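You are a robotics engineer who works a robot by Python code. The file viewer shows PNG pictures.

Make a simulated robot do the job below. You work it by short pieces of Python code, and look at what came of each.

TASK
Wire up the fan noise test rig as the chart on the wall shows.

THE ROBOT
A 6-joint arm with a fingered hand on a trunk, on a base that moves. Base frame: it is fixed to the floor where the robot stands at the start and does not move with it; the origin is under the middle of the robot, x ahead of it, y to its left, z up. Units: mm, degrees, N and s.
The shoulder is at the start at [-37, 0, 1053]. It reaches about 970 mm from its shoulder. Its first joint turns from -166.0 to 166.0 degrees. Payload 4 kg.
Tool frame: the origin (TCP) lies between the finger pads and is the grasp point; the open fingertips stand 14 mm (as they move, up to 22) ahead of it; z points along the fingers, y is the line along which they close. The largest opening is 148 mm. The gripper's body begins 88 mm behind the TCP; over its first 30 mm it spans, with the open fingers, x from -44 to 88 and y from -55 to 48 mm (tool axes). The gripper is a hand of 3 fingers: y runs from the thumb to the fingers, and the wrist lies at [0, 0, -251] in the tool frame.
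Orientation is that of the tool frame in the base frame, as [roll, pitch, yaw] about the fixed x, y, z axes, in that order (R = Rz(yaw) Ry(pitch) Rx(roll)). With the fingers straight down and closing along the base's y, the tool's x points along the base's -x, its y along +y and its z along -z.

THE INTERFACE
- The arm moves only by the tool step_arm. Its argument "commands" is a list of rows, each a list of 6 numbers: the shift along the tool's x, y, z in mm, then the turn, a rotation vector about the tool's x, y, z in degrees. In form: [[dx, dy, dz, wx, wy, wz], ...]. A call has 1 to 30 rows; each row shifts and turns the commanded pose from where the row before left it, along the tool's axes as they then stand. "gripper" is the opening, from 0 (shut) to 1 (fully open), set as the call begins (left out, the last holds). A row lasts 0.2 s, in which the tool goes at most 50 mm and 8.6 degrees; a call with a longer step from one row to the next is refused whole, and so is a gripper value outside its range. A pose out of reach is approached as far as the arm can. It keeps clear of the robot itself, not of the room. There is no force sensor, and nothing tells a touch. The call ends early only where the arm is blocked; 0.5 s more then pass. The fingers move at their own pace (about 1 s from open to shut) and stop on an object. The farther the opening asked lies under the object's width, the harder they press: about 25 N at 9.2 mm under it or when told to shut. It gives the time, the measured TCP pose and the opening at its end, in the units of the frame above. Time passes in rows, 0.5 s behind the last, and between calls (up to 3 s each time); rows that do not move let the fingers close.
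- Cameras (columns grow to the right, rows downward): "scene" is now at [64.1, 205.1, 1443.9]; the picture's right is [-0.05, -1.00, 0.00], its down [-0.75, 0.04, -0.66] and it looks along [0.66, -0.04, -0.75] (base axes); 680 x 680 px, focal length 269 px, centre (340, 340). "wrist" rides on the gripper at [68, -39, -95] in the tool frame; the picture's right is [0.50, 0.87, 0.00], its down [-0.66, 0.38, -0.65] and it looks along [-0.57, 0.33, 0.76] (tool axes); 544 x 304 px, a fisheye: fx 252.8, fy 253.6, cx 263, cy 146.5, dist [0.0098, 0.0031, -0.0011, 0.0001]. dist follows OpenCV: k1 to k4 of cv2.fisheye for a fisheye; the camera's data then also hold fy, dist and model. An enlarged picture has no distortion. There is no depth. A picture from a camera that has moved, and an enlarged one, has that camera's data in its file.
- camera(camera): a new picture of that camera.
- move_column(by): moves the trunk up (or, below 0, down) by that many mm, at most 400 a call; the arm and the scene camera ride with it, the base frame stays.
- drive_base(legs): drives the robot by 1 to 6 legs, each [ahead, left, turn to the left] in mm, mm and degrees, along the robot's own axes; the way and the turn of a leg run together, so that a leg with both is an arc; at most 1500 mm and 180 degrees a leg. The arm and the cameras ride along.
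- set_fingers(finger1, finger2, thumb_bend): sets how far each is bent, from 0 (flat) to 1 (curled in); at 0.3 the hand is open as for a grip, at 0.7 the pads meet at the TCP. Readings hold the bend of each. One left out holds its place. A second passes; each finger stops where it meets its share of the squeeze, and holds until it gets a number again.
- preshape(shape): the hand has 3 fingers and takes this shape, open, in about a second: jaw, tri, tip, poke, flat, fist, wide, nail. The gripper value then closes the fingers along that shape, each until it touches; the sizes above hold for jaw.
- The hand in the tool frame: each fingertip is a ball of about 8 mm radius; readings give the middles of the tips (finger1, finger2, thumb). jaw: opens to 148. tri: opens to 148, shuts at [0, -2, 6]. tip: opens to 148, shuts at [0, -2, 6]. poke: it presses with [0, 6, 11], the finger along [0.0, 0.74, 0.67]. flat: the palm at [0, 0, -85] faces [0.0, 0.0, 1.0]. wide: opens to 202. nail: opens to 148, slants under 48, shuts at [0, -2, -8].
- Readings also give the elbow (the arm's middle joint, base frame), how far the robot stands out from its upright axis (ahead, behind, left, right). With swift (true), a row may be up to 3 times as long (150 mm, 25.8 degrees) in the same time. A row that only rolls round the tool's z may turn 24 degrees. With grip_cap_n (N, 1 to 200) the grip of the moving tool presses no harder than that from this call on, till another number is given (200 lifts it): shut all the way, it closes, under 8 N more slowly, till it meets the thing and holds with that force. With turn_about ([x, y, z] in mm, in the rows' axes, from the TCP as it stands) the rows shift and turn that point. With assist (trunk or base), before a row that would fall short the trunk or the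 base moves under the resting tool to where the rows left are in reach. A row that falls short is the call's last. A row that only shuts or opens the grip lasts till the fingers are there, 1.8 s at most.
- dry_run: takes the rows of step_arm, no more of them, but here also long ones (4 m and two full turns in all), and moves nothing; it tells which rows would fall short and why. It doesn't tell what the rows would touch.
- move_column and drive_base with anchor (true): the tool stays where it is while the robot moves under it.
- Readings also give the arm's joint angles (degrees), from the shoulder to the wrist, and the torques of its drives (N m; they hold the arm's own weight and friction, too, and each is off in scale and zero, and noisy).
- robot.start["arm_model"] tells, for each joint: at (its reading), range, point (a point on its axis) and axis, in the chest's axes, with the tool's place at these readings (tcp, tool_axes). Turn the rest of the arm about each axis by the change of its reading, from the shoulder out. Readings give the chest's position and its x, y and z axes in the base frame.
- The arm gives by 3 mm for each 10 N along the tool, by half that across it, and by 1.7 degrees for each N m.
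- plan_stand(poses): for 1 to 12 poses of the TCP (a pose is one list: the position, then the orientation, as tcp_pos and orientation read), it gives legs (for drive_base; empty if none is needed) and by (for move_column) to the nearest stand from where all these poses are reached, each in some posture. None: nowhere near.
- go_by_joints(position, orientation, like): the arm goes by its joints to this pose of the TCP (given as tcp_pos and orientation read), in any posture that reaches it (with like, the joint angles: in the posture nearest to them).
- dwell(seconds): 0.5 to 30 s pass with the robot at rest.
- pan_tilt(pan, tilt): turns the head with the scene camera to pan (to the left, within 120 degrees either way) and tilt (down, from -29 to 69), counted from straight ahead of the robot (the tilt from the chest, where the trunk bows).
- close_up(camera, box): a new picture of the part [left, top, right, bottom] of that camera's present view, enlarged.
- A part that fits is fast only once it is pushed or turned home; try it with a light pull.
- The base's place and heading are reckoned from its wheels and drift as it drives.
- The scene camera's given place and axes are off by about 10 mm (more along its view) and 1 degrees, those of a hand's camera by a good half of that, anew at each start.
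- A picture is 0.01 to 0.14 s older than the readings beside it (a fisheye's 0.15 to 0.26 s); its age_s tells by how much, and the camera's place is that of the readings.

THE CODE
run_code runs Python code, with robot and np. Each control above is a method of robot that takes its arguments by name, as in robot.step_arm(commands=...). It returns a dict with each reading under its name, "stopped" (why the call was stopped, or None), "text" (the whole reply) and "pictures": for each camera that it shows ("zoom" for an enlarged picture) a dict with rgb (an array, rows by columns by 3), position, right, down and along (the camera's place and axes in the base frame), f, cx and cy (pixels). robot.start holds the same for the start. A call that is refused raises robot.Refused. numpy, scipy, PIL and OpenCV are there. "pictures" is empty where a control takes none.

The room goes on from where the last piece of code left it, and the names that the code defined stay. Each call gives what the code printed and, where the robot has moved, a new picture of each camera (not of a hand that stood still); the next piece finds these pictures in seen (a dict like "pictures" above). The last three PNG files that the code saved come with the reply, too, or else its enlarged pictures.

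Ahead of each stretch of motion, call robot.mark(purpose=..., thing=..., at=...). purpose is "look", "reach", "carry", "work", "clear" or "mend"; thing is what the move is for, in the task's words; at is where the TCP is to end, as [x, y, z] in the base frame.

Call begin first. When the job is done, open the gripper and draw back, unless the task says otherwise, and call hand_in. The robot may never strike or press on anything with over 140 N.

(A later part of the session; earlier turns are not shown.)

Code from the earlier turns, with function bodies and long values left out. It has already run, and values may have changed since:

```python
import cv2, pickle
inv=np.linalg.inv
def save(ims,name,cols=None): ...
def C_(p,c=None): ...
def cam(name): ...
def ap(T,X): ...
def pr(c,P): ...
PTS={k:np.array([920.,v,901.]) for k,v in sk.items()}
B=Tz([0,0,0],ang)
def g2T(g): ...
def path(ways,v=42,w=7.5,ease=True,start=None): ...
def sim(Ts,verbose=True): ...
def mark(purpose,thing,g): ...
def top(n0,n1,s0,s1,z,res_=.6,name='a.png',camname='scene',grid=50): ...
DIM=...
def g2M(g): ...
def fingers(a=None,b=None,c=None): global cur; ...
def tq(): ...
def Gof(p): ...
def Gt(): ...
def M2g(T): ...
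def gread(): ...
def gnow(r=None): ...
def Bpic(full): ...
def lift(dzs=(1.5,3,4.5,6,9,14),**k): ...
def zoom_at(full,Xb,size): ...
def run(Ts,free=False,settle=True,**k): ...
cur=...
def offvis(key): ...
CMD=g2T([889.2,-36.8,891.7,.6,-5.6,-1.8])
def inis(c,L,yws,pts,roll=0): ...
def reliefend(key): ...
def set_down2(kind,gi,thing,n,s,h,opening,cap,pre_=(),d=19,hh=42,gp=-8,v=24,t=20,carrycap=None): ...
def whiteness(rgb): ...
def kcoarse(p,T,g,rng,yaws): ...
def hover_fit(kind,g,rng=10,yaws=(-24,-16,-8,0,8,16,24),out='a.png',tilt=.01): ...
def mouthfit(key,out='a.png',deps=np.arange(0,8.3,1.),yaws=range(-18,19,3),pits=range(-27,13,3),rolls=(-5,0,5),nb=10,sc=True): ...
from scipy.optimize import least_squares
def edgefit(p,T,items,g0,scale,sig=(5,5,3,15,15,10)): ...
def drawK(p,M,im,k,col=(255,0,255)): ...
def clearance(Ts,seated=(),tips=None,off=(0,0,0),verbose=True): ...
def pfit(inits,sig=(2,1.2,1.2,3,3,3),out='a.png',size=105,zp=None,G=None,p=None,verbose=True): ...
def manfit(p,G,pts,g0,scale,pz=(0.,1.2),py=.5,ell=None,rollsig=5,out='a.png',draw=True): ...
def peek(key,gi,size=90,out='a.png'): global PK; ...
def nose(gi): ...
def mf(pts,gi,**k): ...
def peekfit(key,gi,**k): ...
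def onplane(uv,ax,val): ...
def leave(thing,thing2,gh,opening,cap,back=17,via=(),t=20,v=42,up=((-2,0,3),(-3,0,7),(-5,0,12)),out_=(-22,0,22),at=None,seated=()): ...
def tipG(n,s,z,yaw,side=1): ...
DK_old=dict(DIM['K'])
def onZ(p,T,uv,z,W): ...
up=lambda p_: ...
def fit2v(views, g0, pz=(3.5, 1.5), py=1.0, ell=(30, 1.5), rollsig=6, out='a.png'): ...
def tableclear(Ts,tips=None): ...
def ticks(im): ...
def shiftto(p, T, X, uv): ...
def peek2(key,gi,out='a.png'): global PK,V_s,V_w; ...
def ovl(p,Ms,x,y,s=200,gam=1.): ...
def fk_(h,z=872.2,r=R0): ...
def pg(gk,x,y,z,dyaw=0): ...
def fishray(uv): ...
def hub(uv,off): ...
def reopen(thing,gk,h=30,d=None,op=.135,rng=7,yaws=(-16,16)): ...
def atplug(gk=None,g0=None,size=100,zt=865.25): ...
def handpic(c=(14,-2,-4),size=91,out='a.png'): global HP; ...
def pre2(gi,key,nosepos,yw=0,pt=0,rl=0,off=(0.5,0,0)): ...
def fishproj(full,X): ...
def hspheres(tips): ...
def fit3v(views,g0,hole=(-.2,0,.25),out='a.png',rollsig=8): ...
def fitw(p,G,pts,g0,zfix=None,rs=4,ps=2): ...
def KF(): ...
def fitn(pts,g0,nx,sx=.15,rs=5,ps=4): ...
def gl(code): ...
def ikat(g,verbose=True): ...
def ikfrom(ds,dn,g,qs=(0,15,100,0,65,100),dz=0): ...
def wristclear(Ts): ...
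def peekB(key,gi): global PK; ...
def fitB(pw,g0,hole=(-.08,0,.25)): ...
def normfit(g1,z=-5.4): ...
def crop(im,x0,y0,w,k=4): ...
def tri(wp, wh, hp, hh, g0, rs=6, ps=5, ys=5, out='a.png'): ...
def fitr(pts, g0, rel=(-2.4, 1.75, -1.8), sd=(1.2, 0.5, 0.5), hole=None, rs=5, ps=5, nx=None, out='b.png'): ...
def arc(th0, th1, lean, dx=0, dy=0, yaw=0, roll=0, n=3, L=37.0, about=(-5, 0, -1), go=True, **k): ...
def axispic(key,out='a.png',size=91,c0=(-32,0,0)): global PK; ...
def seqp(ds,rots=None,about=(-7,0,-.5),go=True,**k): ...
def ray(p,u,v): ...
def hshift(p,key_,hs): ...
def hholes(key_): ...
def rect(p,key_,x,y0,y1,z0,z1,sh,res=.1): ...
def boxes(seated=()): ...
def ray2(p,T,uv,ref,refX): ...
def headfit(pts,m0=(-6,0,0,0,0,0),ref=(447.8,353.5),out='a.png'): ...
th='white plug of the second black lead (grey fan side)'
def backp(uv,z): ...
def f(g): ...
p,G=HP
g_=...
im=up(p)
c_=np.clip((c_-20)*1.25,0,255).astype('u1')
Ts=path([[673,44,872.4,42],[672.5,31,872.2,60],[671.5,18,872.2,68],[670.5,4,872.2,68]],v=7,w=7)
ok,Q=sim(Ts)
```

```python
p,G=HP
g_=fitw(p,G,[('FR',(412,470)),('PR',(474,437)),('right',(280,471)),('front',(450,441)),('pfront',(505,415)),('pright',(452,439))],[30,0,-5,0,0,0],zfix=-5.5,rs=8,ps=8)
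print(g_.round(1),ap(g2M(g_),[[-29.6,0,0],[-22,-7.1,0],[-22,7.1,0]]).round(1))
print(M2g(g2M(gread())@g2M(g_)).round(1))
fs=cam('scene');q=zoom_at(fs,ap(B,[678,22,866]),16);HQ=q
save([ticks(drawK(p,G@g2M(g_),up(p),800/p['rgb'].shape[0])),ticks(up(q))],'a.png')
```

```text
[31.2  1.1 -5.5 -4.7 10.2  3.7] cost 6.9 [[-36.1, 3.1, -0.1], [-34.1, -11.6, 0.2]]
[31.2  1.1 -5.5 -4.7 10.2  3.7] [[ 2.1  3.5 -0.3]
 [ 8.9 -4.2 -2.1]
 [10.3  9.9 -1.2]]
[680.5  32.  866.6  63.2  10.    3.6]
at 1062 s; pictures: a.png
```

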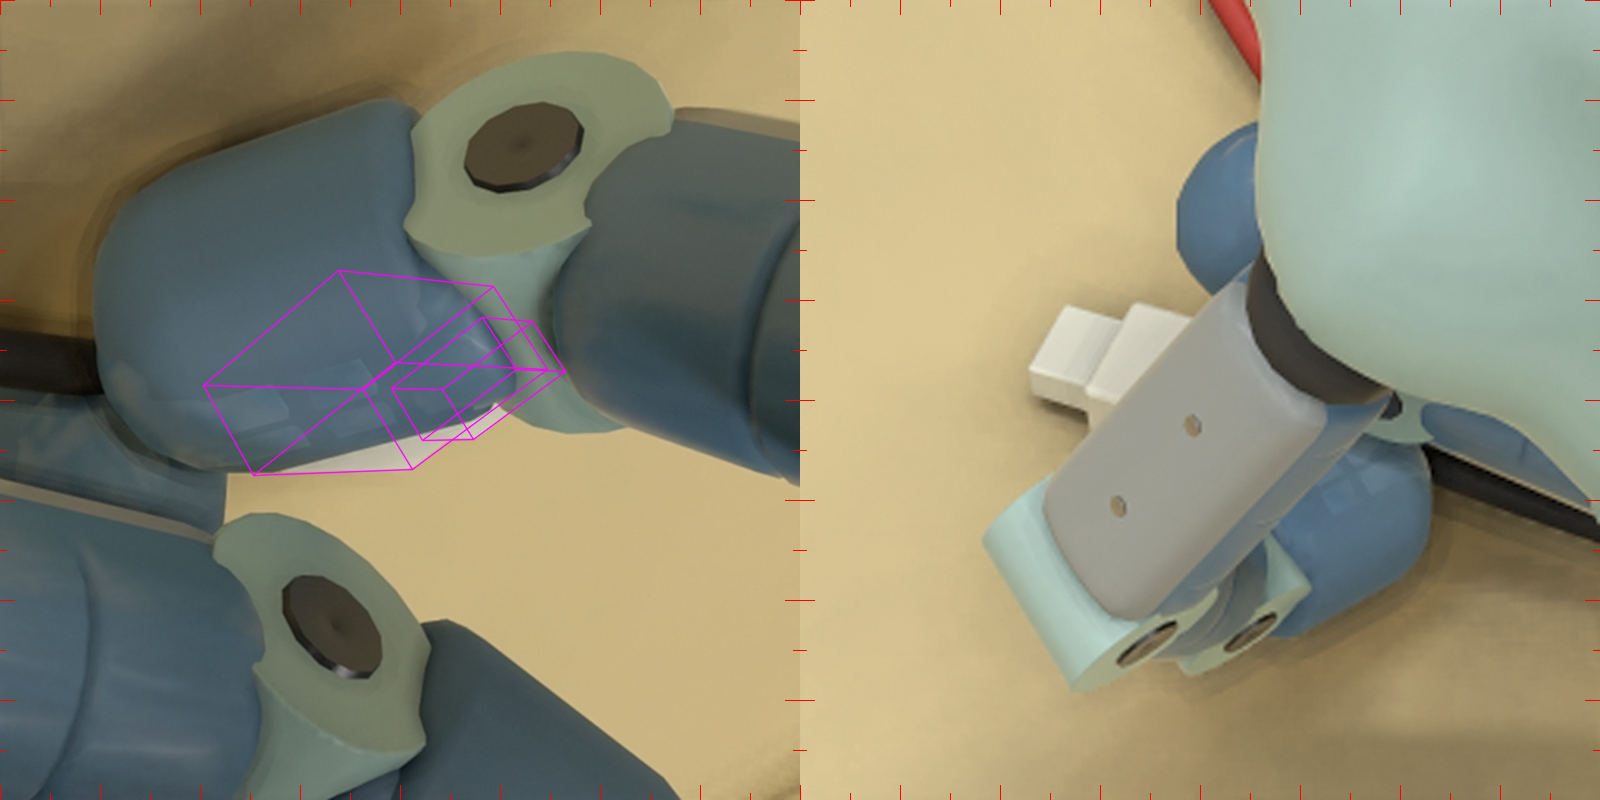

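```python
g=gnow();mark('mend',th,g+[1,2,-.6,0,0,0])
run([CMD,g2T(g+[0,0,.5,0,0,0]),g2T(g+[0,0,4,0,0,0]),g2T(g+[0,0,6,0,0,0]),g2T(g+[0,0,6,0,0,0])],gripper=.08,grip_cap_n=13,settle=False)
fingers(None,1.0,None);tq();print(gread())
handpic((22,0,-8),100)
top(600,760,-70,90,865,.2,'c.png')
```

```text
t 1062.8 G [670.5   4.  878.2  68.    0.    0. ] read-cmd [-0.1 -0.1  2.9 -0.3  0.2  0. ] q [-21   6 117  19  33 -63] tips [[11.4, 7.5, -8.3], [-11.4, 6.4, -8.0], [-0.2, -17.3, -8.4]] [0.72, 0.72, 0.58]
t 1064.1 G [670.5   4.  878.2  68.    0.    0. ] read-cmd [-0.3 -0.4 -0.5 -0.3  0.   0. ] q [-21   7 117  20  33 -64] tips [[11.4, 7.5, -8.3], [-11.4, 6.4, -8.0], [0.2, 13.9, -24.5]] [0.72, 0.72, 0.9]
tips in G [[2.0, 11.4, -1.1], [1.1, -11.4, -1.7], [2.5, 0.2, 16.3]]
tq [ -0.8  -13.89  -6.06   0.28  -0.15   0.04]
[670.18   3.57 877.74  67.65   0.    -0.  ]
px->n=760-0.2*y, s=90-0.2*x
at 1064 s; pictures: scene, wrist, a.png, c.png
```

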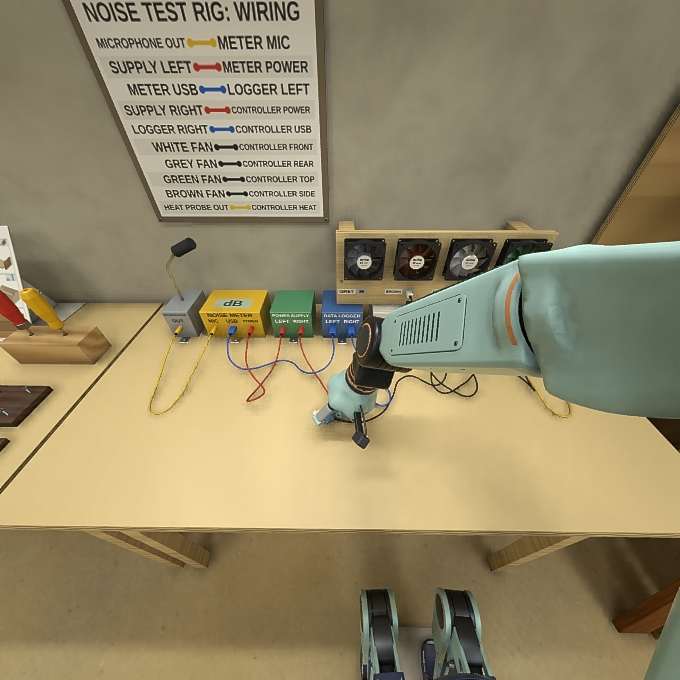

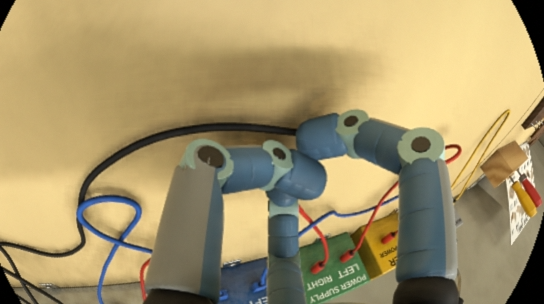

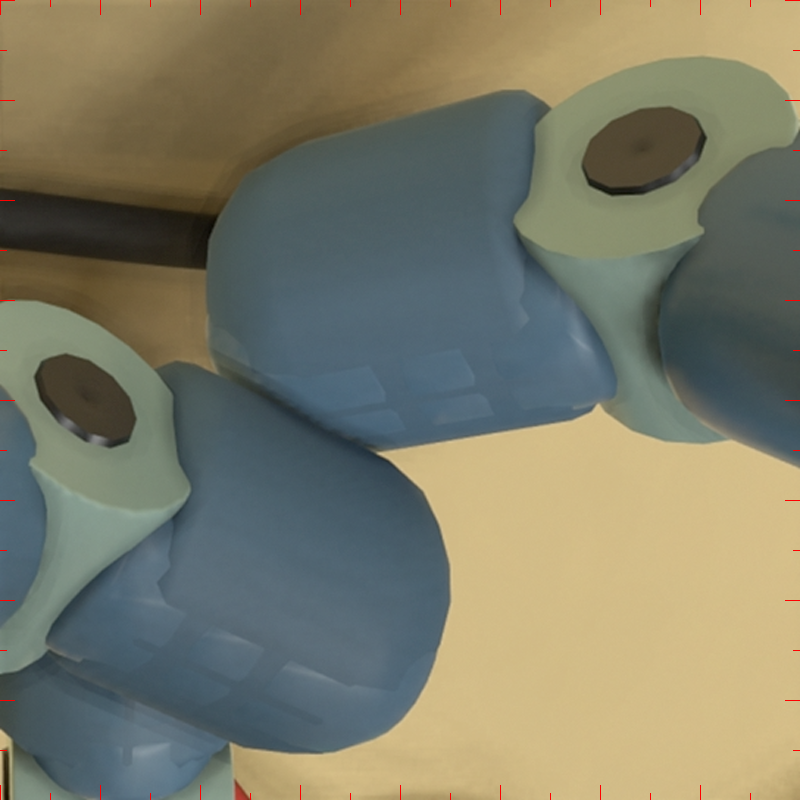

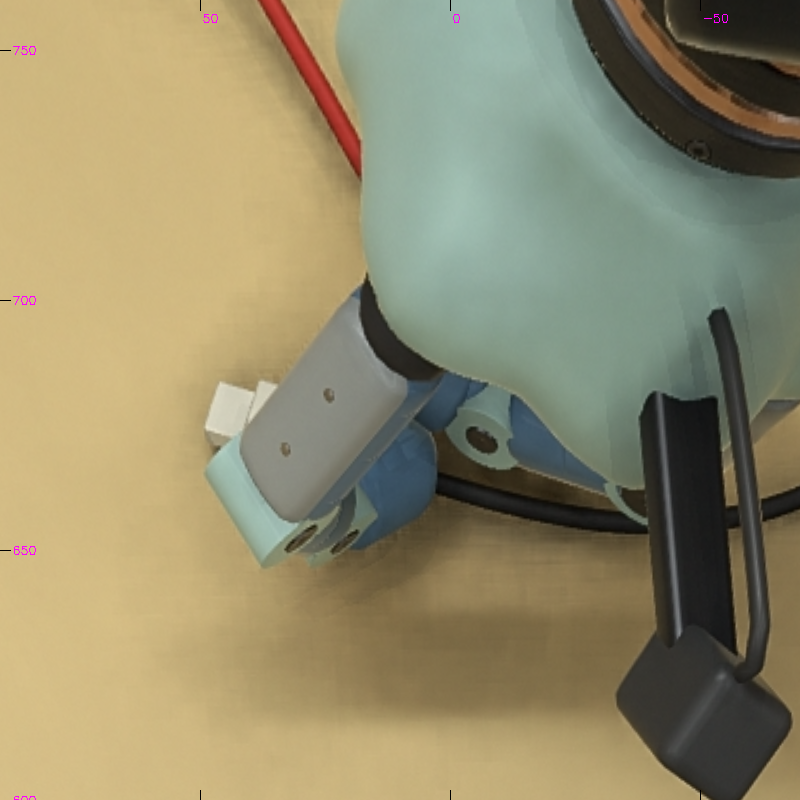

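```python
run([CMD,CMD],grip_cap_n=30,settle=False)
fingers(None,1.0,None);print(gread())
handpic((5,0,-12),130)
p,G=HP;full=cam('wrist');T=Bpic(full)
fs=cam('scene');q=zoom_at(fs,ap(B,[672,22,866]),16);HQ=q
save(ticks(up(q)),'b.png')
```

```text
t 1064.7 G [670.5   4.  878.2  68.    0.    0. ] read-cmd [-0.3 -0.4 -0.4 -0.3  0.   0. ] q [-21   7 117  20  33 -64] tips [[11.4, 7.5, -8.3], [-11.4, 6.4, -8.0], [-0.2, 26.7, -38.6]] [0.72, 0.72, 0.99]
t 1065.9 G [670.5   4.  878.2  68.    0.    0. ] read-cmd [-0.3 -0.4 -0.4 -0.3  0.   0. ] q [-21   7 117  20  33 -64] tips [[11.4, 7.5, -8.3], [-11.4, 6.4, -8.0], [0.3, 27.9, -39.5]] [0.72, 0.72, 1.0]
tips in G [[2.0, 11.4, -1.1], [1.1, -11.4, -1.7], [10.5, 0.3, 35.2]]
[670.18   3.57 877.84  67.65   0.    -0.  ]
at 1066 s; pictures: scene, wrist, a.png, b.png
```

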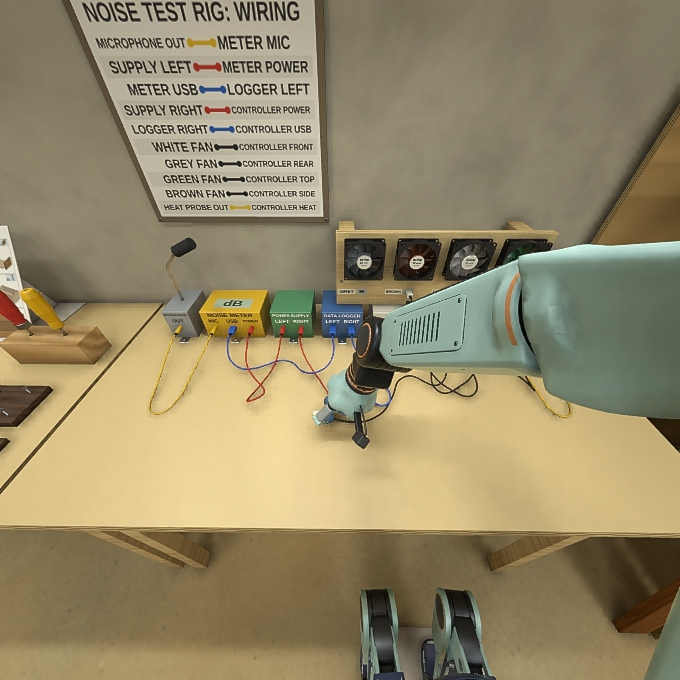

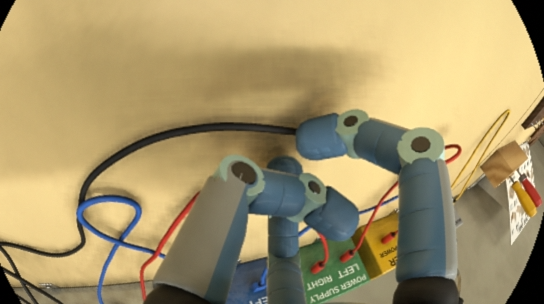

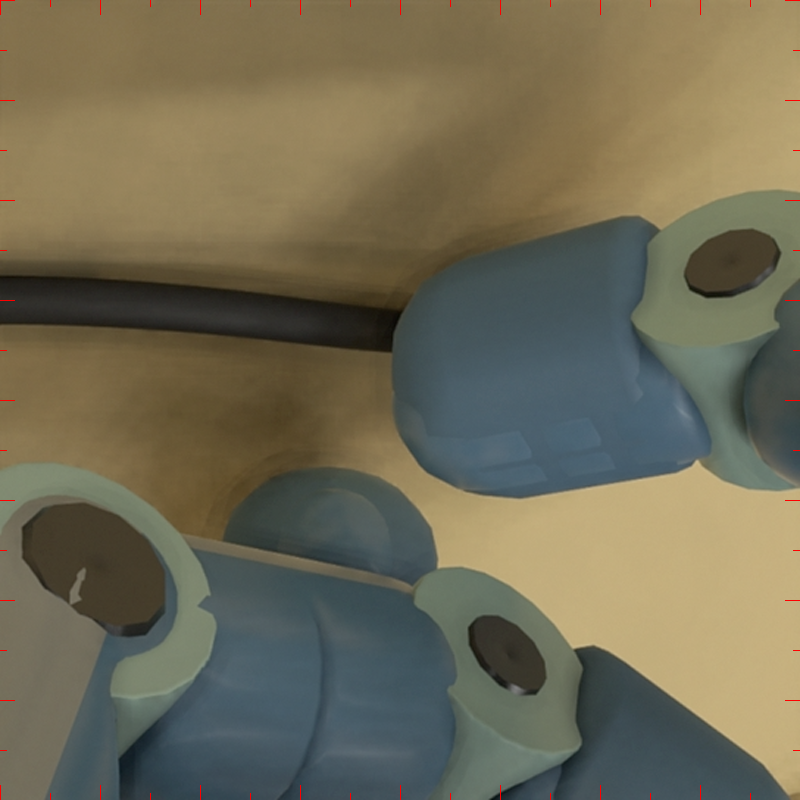

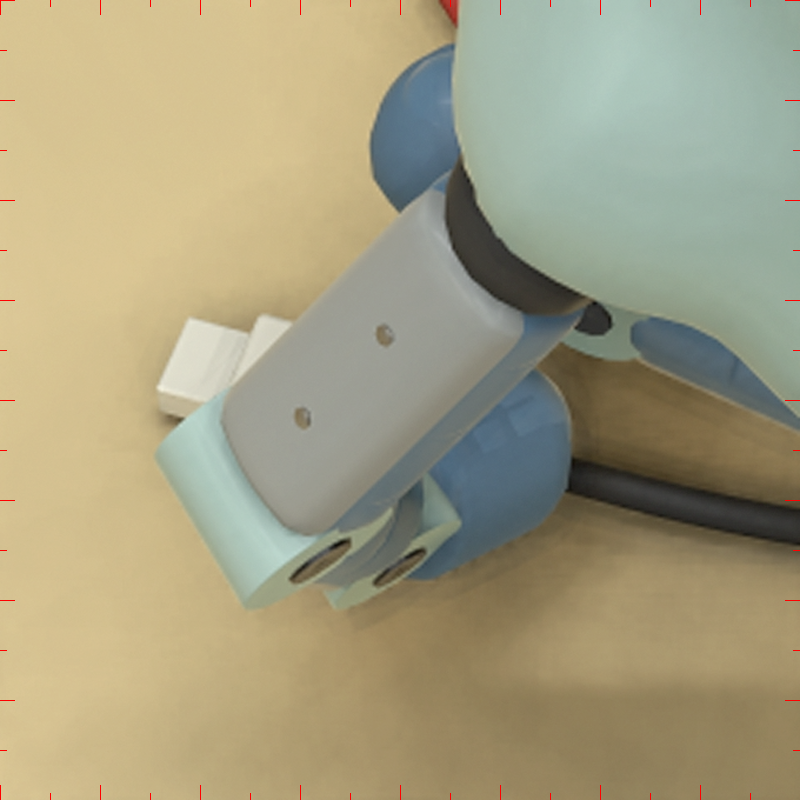

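```python
def bp(p,T,uv,z):
    c=C_(p);uv=np.array(uv,float)*p['rgb'].shape[0]/800
    return least_squares(lambda a:pr(c,ap(T,[a[0],a[1],z]))-uv,[660.,20.]).x.round(1)
for uv in [(0,300),(150,305),(280,319),(390,331)]:print('w',uv,bp(p,T,uv,863.0),bp(p,T,uv,864))
for uv in [(572,476),(650,497),(800,527)]:print('h',uv,bp(HQ,B,uv,863.8))
for uv,z in [((190,318),867.7),((157,387),867.7),((248,332),867.7),((260,314),869.2)]:print('h',uv,bp(HQ,B,uv,z))
```

```text
w (0, 300) [656.8 -28.2] [655.8 -28.5]
w (150, 305) [659.3 -15.3] [658.2 -15.8]
w (280, 319) [662.9  -2.8] [661.8  -3.4]
w (390, 331) [666.2   9. ] [665.1   8.2]
h (572, 476) [663.8   2.5]
h (650, 497) [661.2  -6.3]
h (800, 527) [657.6 -22.9]
h (190, 318) [681.3  46.3]
h (157, 387) [672.3  49.3]
h (248, 332) [679.5  39.6]
h (260, 314) [680.9  38.2]
at 1066 s; pictures: none, as the robot has not moved
```

```python
mark('reach',th,[666.8,13,872,74,0,0])
ways=[[666.2,6,877,72],[665.4,8,873.8,74],[666.1,10.8,872.2,74],[666.9,13.4,872.2,74]]
Ts=[g2T(gnow())]+[g2T(np.r_[w,0,0]) for w in ways]
ok,Q=sim(Ts)
if ok:
    run(Ts,grip_cap_n=13);tq();print(gread());print(ap(inv(Gt()),np.array(cur['fingertips'])).round(1).tolist())
    handpic((22,0,-4),100)
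```

```text
sim ok True n 4 end [-21.   8. 116.  21.  34. -70.   0.] min [-21.   7. 116.  20.  33. -71.   0.] max [-21.   8. 117.  21.  35. -64.   0.] min|J6| 33.0 maxstep [0. 1. 0. 1. 1. 5.]
t 1067.6 G [666.9  13.4 872.2  74.    0.    0. ] read-cmd [-1.4  0.1  0.1 -0.1 -0.1  0. ] q [-21   8 117  21  34 -70] tips [[11.4, 7.5, -8.3], [-11.4, 6.4, -8.0], [-0.3, 27.3, -42.6]] [0.72, 0.72, 1.0]
tq [ -0.79 -13.77  -6.16   0.26  -0.1    0.03]
[665.45  13.47 872.35  73.85  -0.1    0.  ]
[[2.0, 11.4, -1.1], [1.1, -11.4, -1.7], [8.9, -0.3, 37.9]]
at 1068 s; pictures: scene, wrist, a.png
```

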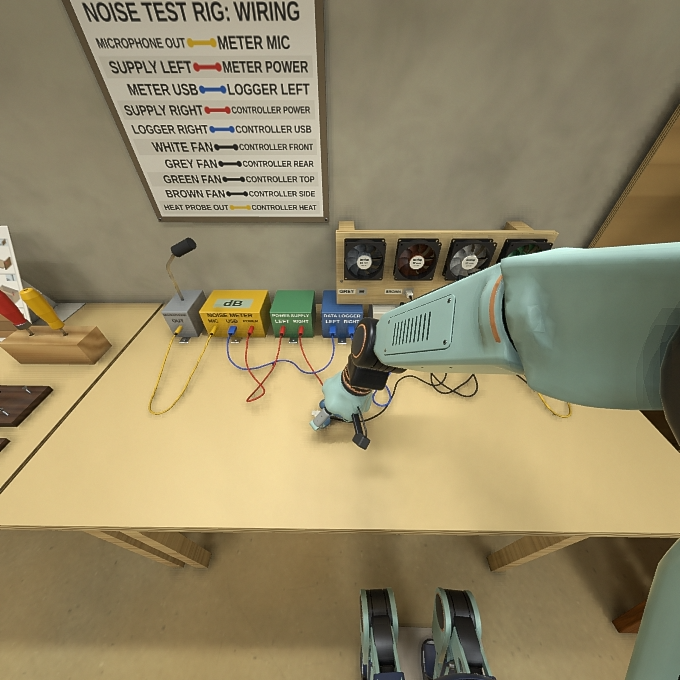

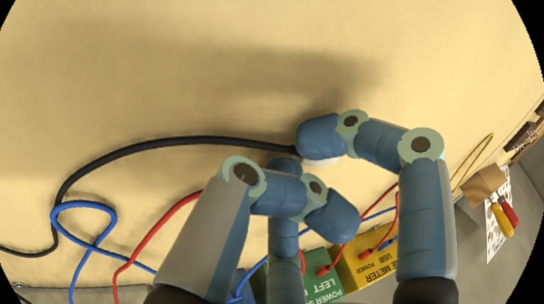

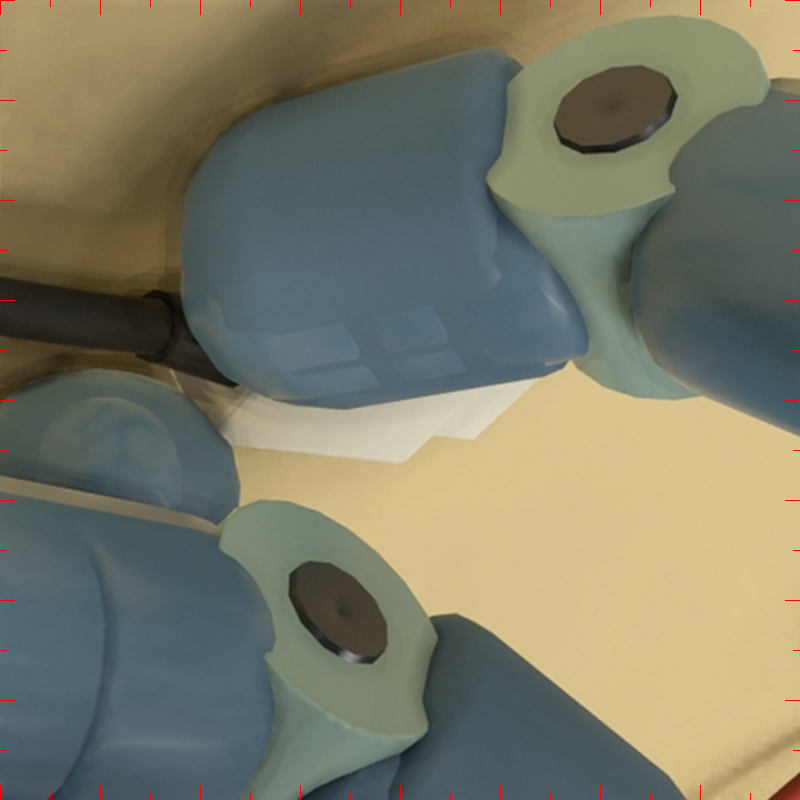

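```python
p,G=HP
g_=fitw(p,G,[('FR',(404,463)),('PR',(472,440)),('right',(240,446)),('front',(435,435)),('pfront',(533,381)),('pright',(437,436))],[30,0,-7,0,0,0],zfix=-7.6,rs=3,ps=3)
print(ap(g2M(g_),[[-29.6,0,0],[-22,-7.1,0],[-22,7.1,0]]).round(1))
fingers(.965,None,.965);tq();print(gread())
handpic((22,0,-4),100)
```

```text
[32.2 -0.2 -7.6 -2.6  3.4 -2.2] cost 4.2 [[-31.0, 10.1, 5.0], [-30.9, -12.7, 3.5]]
[[ 2.6  1.1 -5.8]
 [ 9.9 -6.3 -6. ]
 [10.5  7.9 -6.5]]
t 1068.6 G [666.9  13.4 872.2  74.    0.    0. ] read-cmd [-1.4  0.1  0.  -0.1 -0.1  0. ] q [-21   8 117  21  34 -70] tips [[7.9, 1.9, -9.9], [-7.9, 2.2, -9.9], [-0.3, 27.3, -42.6]] [0.75, 0.75, 1.0]
tips in G [[-3.8, 7.9, -1.5], [-3.5, -7.9, -1.4], [8.9, -0.3, 37.9]]
tq [ -0.81 -13.97  -6.23   0.21  -0.1    0.06]
[665.45  13.47 872.25  73.85  -0.1    0.  ]
at 1069 s; pictures: scene, wrist, a.png
```

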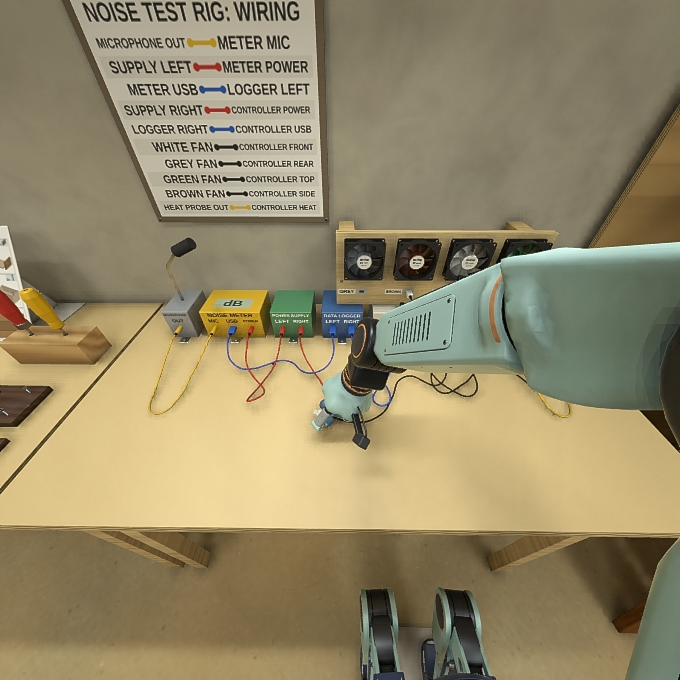

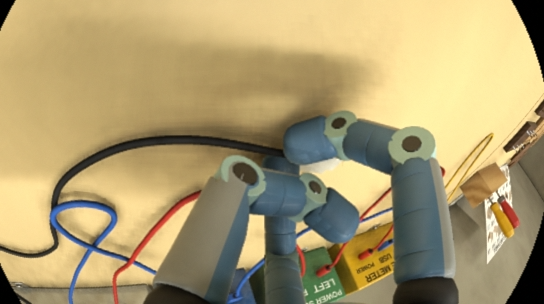

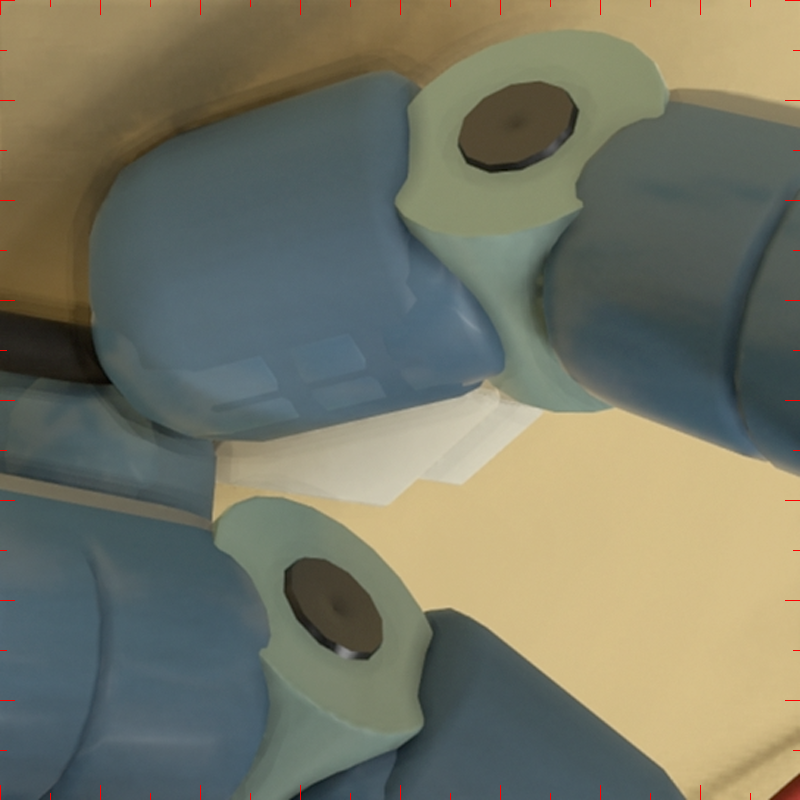

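```python
key='grey';DIM['K']=DK_old
mark('carry',th,np.r_[PTS[key]+[-46,0,-8],0,-10,0])
lift((1.5,4,9,16,26),grip_cap_n=22)
handpic((22,0,-4),100)
fs=cam('scene');HQ=zoom_at(fs,ap(Gof(cam('wrist')),[20,0,-2]),16)
save(ticks(up(HQ)),'b.png')
```

```text
t 1070.1 G [666.9  13.4 898.2  74.    0.    0. ] read-cmd [-0.6 -0.1  0.  -0.1 -0.1  0. ] q [-22   6 115  19  38 -68] tips [[7.9, 1.9, -9.9], [-7.9, 2.2, -9.9], [-0.2, 28.0, -40.7]] [0.75, 0.75, 1.0]
tq [ -0.74 -13.14  -6.74   0.28  -0.09   0.04]
[[-3.8, 7.9, -1.5], [-3.5, -7.9, -1.4], [10.2, -0.2, 36.4]]
at 1070 s; pictures: scene, wrist, a.png, b.png
```

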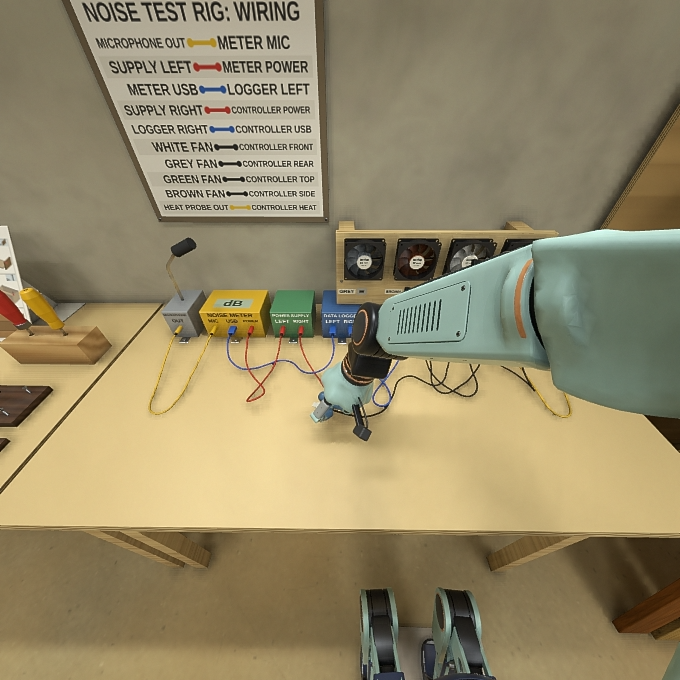

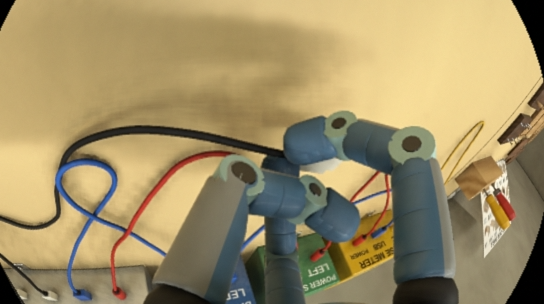

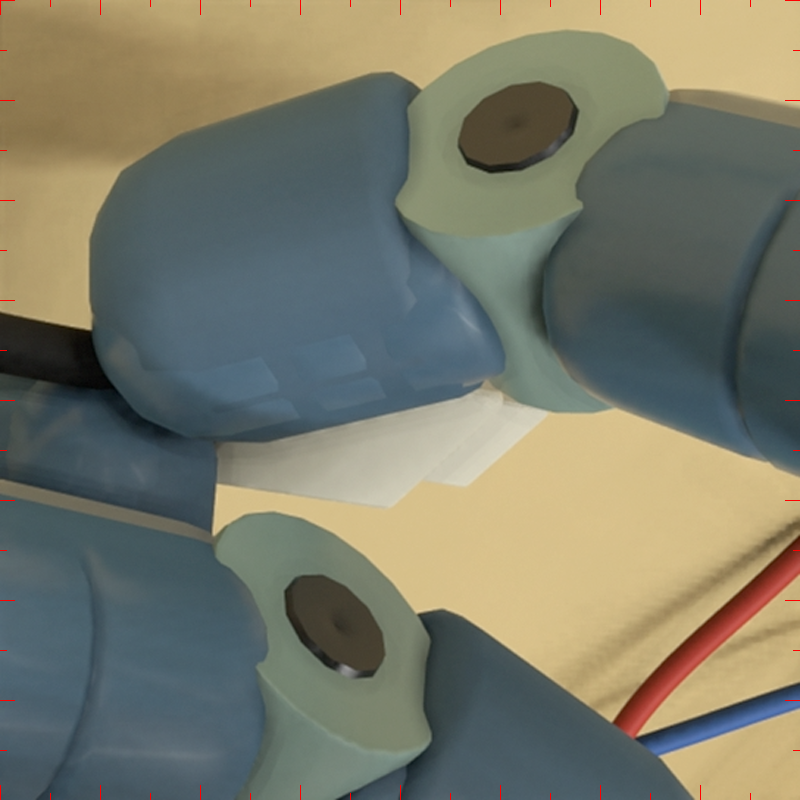

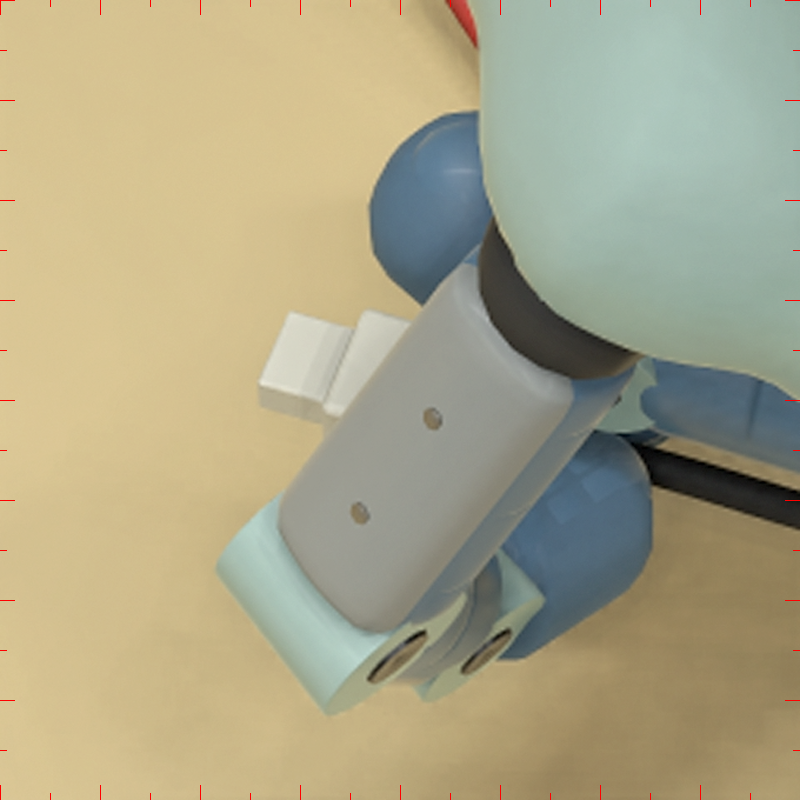

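```python
p,G=HP
wp=[('FR',(388,509)),('PR',(466,487)),('right',(220,482)),('front',(424,481)),('pfront',(545,414)),('pright',(430,481)),('front',(502,412))]
hp=[('PR',(289,312)),('PL',(258,381)),('PLb',(260,405)),('FR',(365,309)),('FL',(322,410))]
gi=fit2v([(p,G,wp[:-1],.01,1.5),(HQ,G,hp,3,1.5)],[27,1.5,-1,0,-2,0],pz=(0.5,1.),py=1.5,ell=(30,2))
print(ap(g2M(gi),[-29,0,0]).round(1))
top(600,1000,-420,80,865,.6,'b.png')
print({k:v.round(1) for k,v in PTS.items()})
```

```text
g [27.4 -0.2 -2.6 -1.5 -0.7 -0.9] sd [1.  0.6 0.6 0.5 0.5 0.6] nose sd [1.02 0.64 0.56] shift [ 0.  -0.   0.9 -0.8] res 3.5 [[-31.4, 7.2, 1.6], [-30.7, -8.6, 1.4]]
[-1.6  0.6 -2.9]
px->n=1000-0.6*y, s=80-0.6*x
{'mic': array([920. , 427.9, 901.9]), 'mM': array([920.1, 333.1, 901.9]), 'mU': array([920. , 283.1, 901.9]), 'mP': array([920. , 233.1, 901.9]), 'sL': array([919.9, 148. , 901.9]), 'sR': array([920. ,  98. , 901.9]), 'lL': array([920. ,  13. , 901.9]), 'lR': array([920. , -37. , 901.9]), 'cP': array([ 920. , -126.9,  901.9]), 'cU': array([ 920. , -176.9,  901.9]), 'cF': array([ 920. , -226.9,  901.9]), 'cR': array([ 920. , -276.9,  901.9]), 'cT': array([ 920. , -326.9,  901.9]), 'cS': array([ 920. , -376.9,  901.9]), 'cH': array([ 920. , -426.9,  901.9]), 'probe': array([ 920. , -531.9,  901.9]), 'grey': array([954.7, -61.9, 994. ]), 'brown': array([ 954.7, -181.8,  994. ]), 'white': array([ 954.7, -301.8,  994. ]), 'green': array([ 954.7, -421.8,  994. ]), 'Y1a': array([546.1, 417.1, 868. ]), 'K1a': array([667.6, 216. , 866.6]), 'K1b': array([630.9, 221. , 873. ])}
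at 1070 s; pictures: a.png, b.png
```

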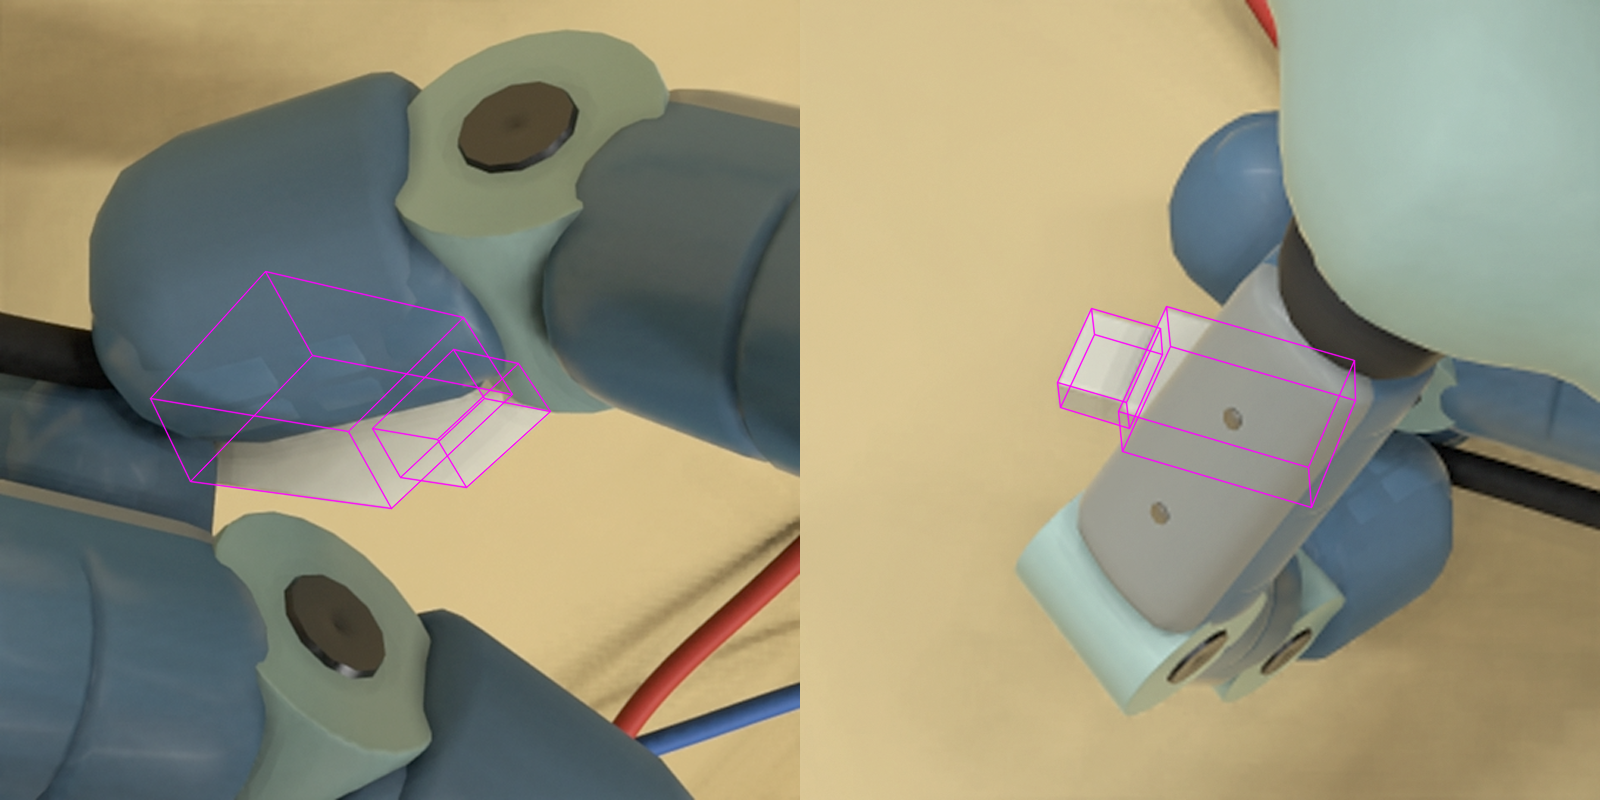

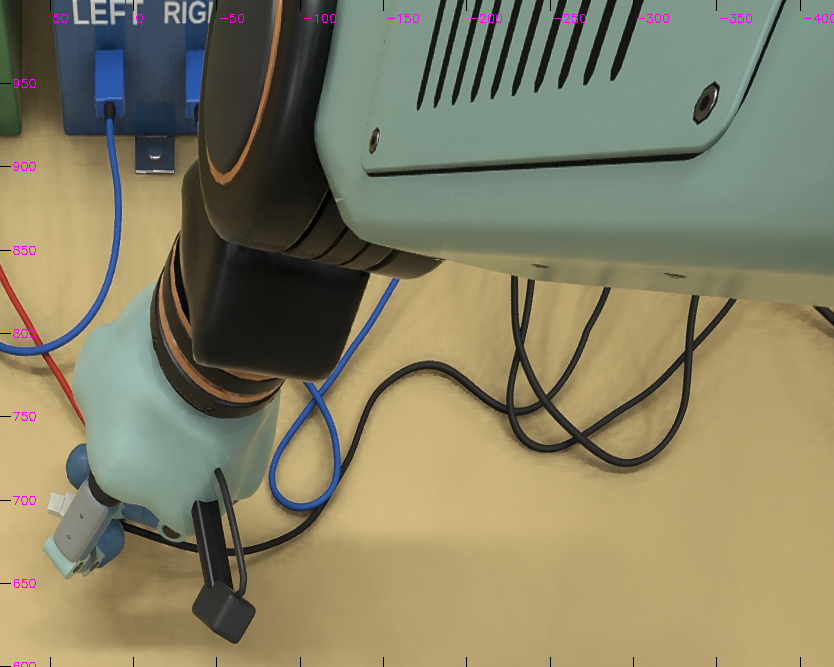

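```python
gt=pre2(gi,'grey',[-12,0,-2],pt=-13);print(gt.round(1))
ways=[[652,-35,935,60,0,0],[650,-100,985,32,-3,0],[730,-105,1015,10,-7,0],[830,-72,1003,2,-11,0],gt+[-24,0,2,0,0,0],gt]
Ts=path(ways,v=34,w=7); ok,Q=sim(Ts); clearance(Ts,seated=('lR','lL','cP','cU'))
print(Q[:,:6].round())
```

```text
[907.  -62.5 986.9   1.6 -12.3   0.5]
sim ok True n 16 end [-17.  19.  82. -17.  38.  25.   0.] min [-22. -15.  82. -20.  36. -67.   0.] max [-13.  19. 124.  19.  39.  29.   0.] min|J6| 36.0 maxstep [ 2.  5.  6.  5.  1. 11.]
{'fan_grey': (14.2, 16, 24), 'fan_brown': (23.9, 16, 24)}
[[-22.   6. 115.  19.  38. -67.]
 [-21.   3. 116.  18.  38. -64.]
 [-19.  -2. 119.  17.  38. -58.]
 [-17.  -5. 121.  15.  39. -51.]
 [-15.  -8. 122.  14.  39. -45.]
 [-13. -11. 123.  13.  39. -39.]
 [-13. -14. 124.  11.  38. -32.]
 [-14. -15. 124.   6.  37. -21.]
 [-15. -14. 122.   1.  37.  -9.]
 [-16. -11. 117.  -5.  37.   2.]
 [-16.  -8. 112.  -9.  37.  11.]
 [-17.  -3. 108. -14.  36.  19.]
 [-19.   2. 103. -18.  36.  25.]
 [-19.   6.  98. -20.  36.  29.]
 [-19.  11.  92. -20.  36.  29.]
 [-18.  16.  86. -19.  36.  27.]
 [-17.  19.  82. -17.  38.  25.]]
at 1070 s; pictures: none, as the robot has not moved
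```

```python
mark('carry',th,gt)
run(Ts);tq()
peek2(key,gi)
```

```text
t 1073.8 G [907.  -62.5 986.9   1.6 -12.3   0.5] read-cmd [-2.5 -1.5 -1.3 -0.2  0.2  0.1] q [-17  18  82 -17  38  25] tips [[7.2, 1.5, -12.0], [-8.3, 3.0, -10.6], [-0.2, 28.0, -40.7]] [0.75, 0.75, 1.0]
tq [ -1.13 -19.14  -7.9   -0.19  -0.57   0.08]
nose [-13.21  -2.06  -3.21] ypr [ -0.2 -12.6  -0.1] G [-48.5  -2.5  -8.1] tips [[-53.5, 4.6, -8.8], [-51.1, -10.9, -9.3]]
at 1074 s; pictures: scene, wrist, a.png, b.png
```

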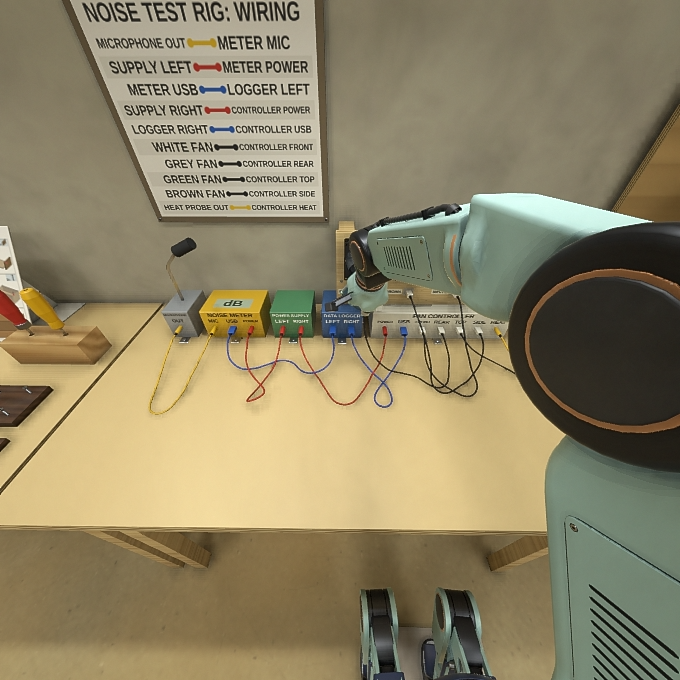

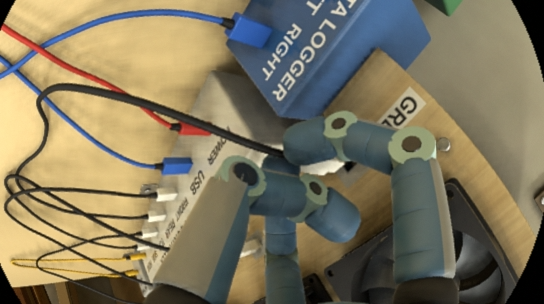

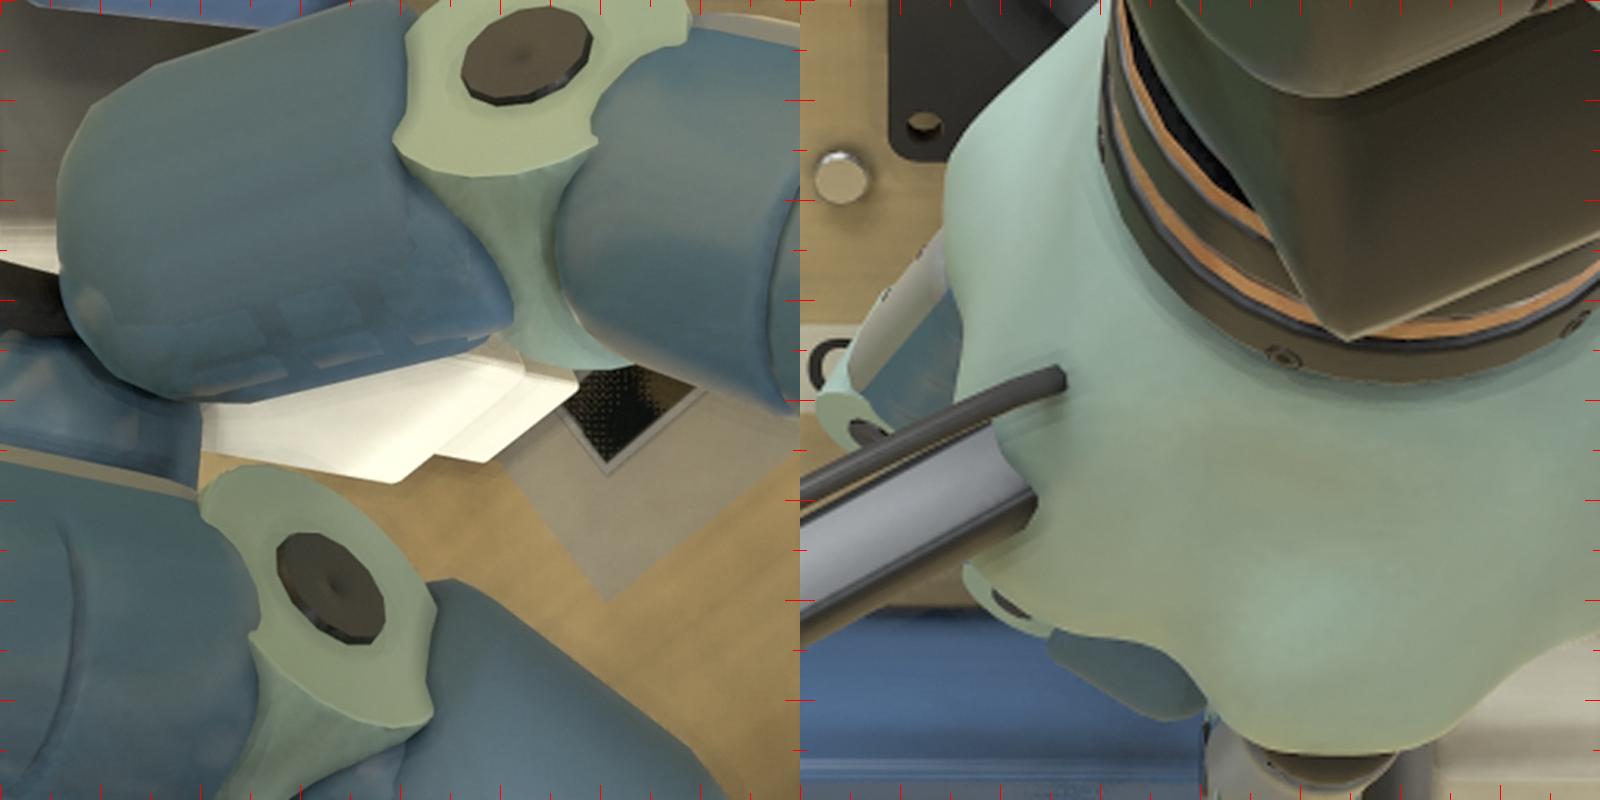

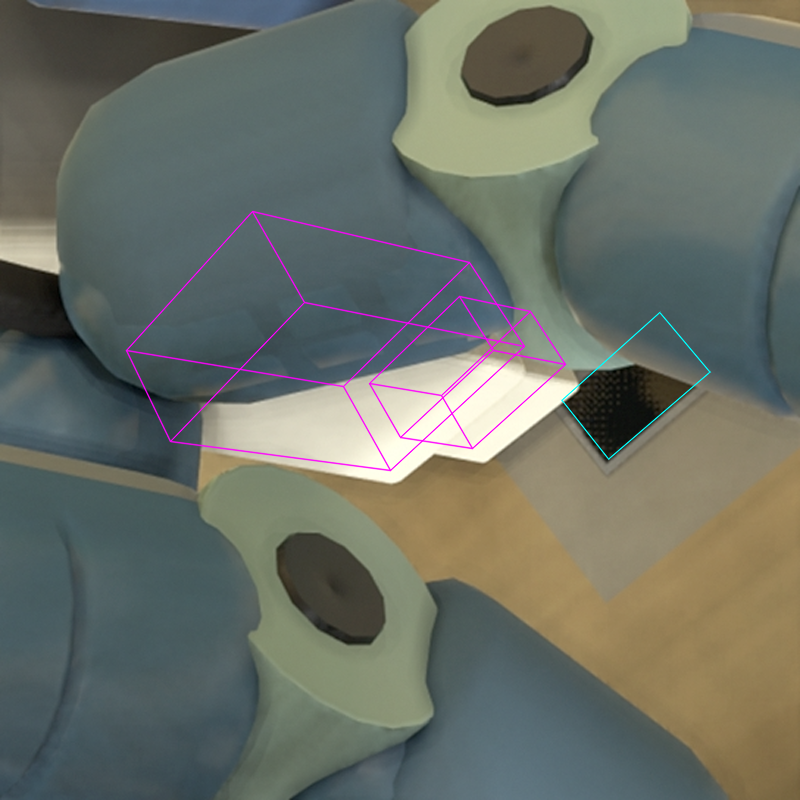

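```python
im=up(PK['p'])
a_=crop(im,360,320,200);
```

```text
at 1074 s; pictures: none, as the robot has not moved
```

```python
crop(im,520,320,200)
```

```text
at 1074 s; pictures: none, as the robot has not moved
```

```python
save([crop(im,360,320,200),crop(im,520,320,200)],'a.png')
```

```text
at 1074 s; pictures: a.png
```

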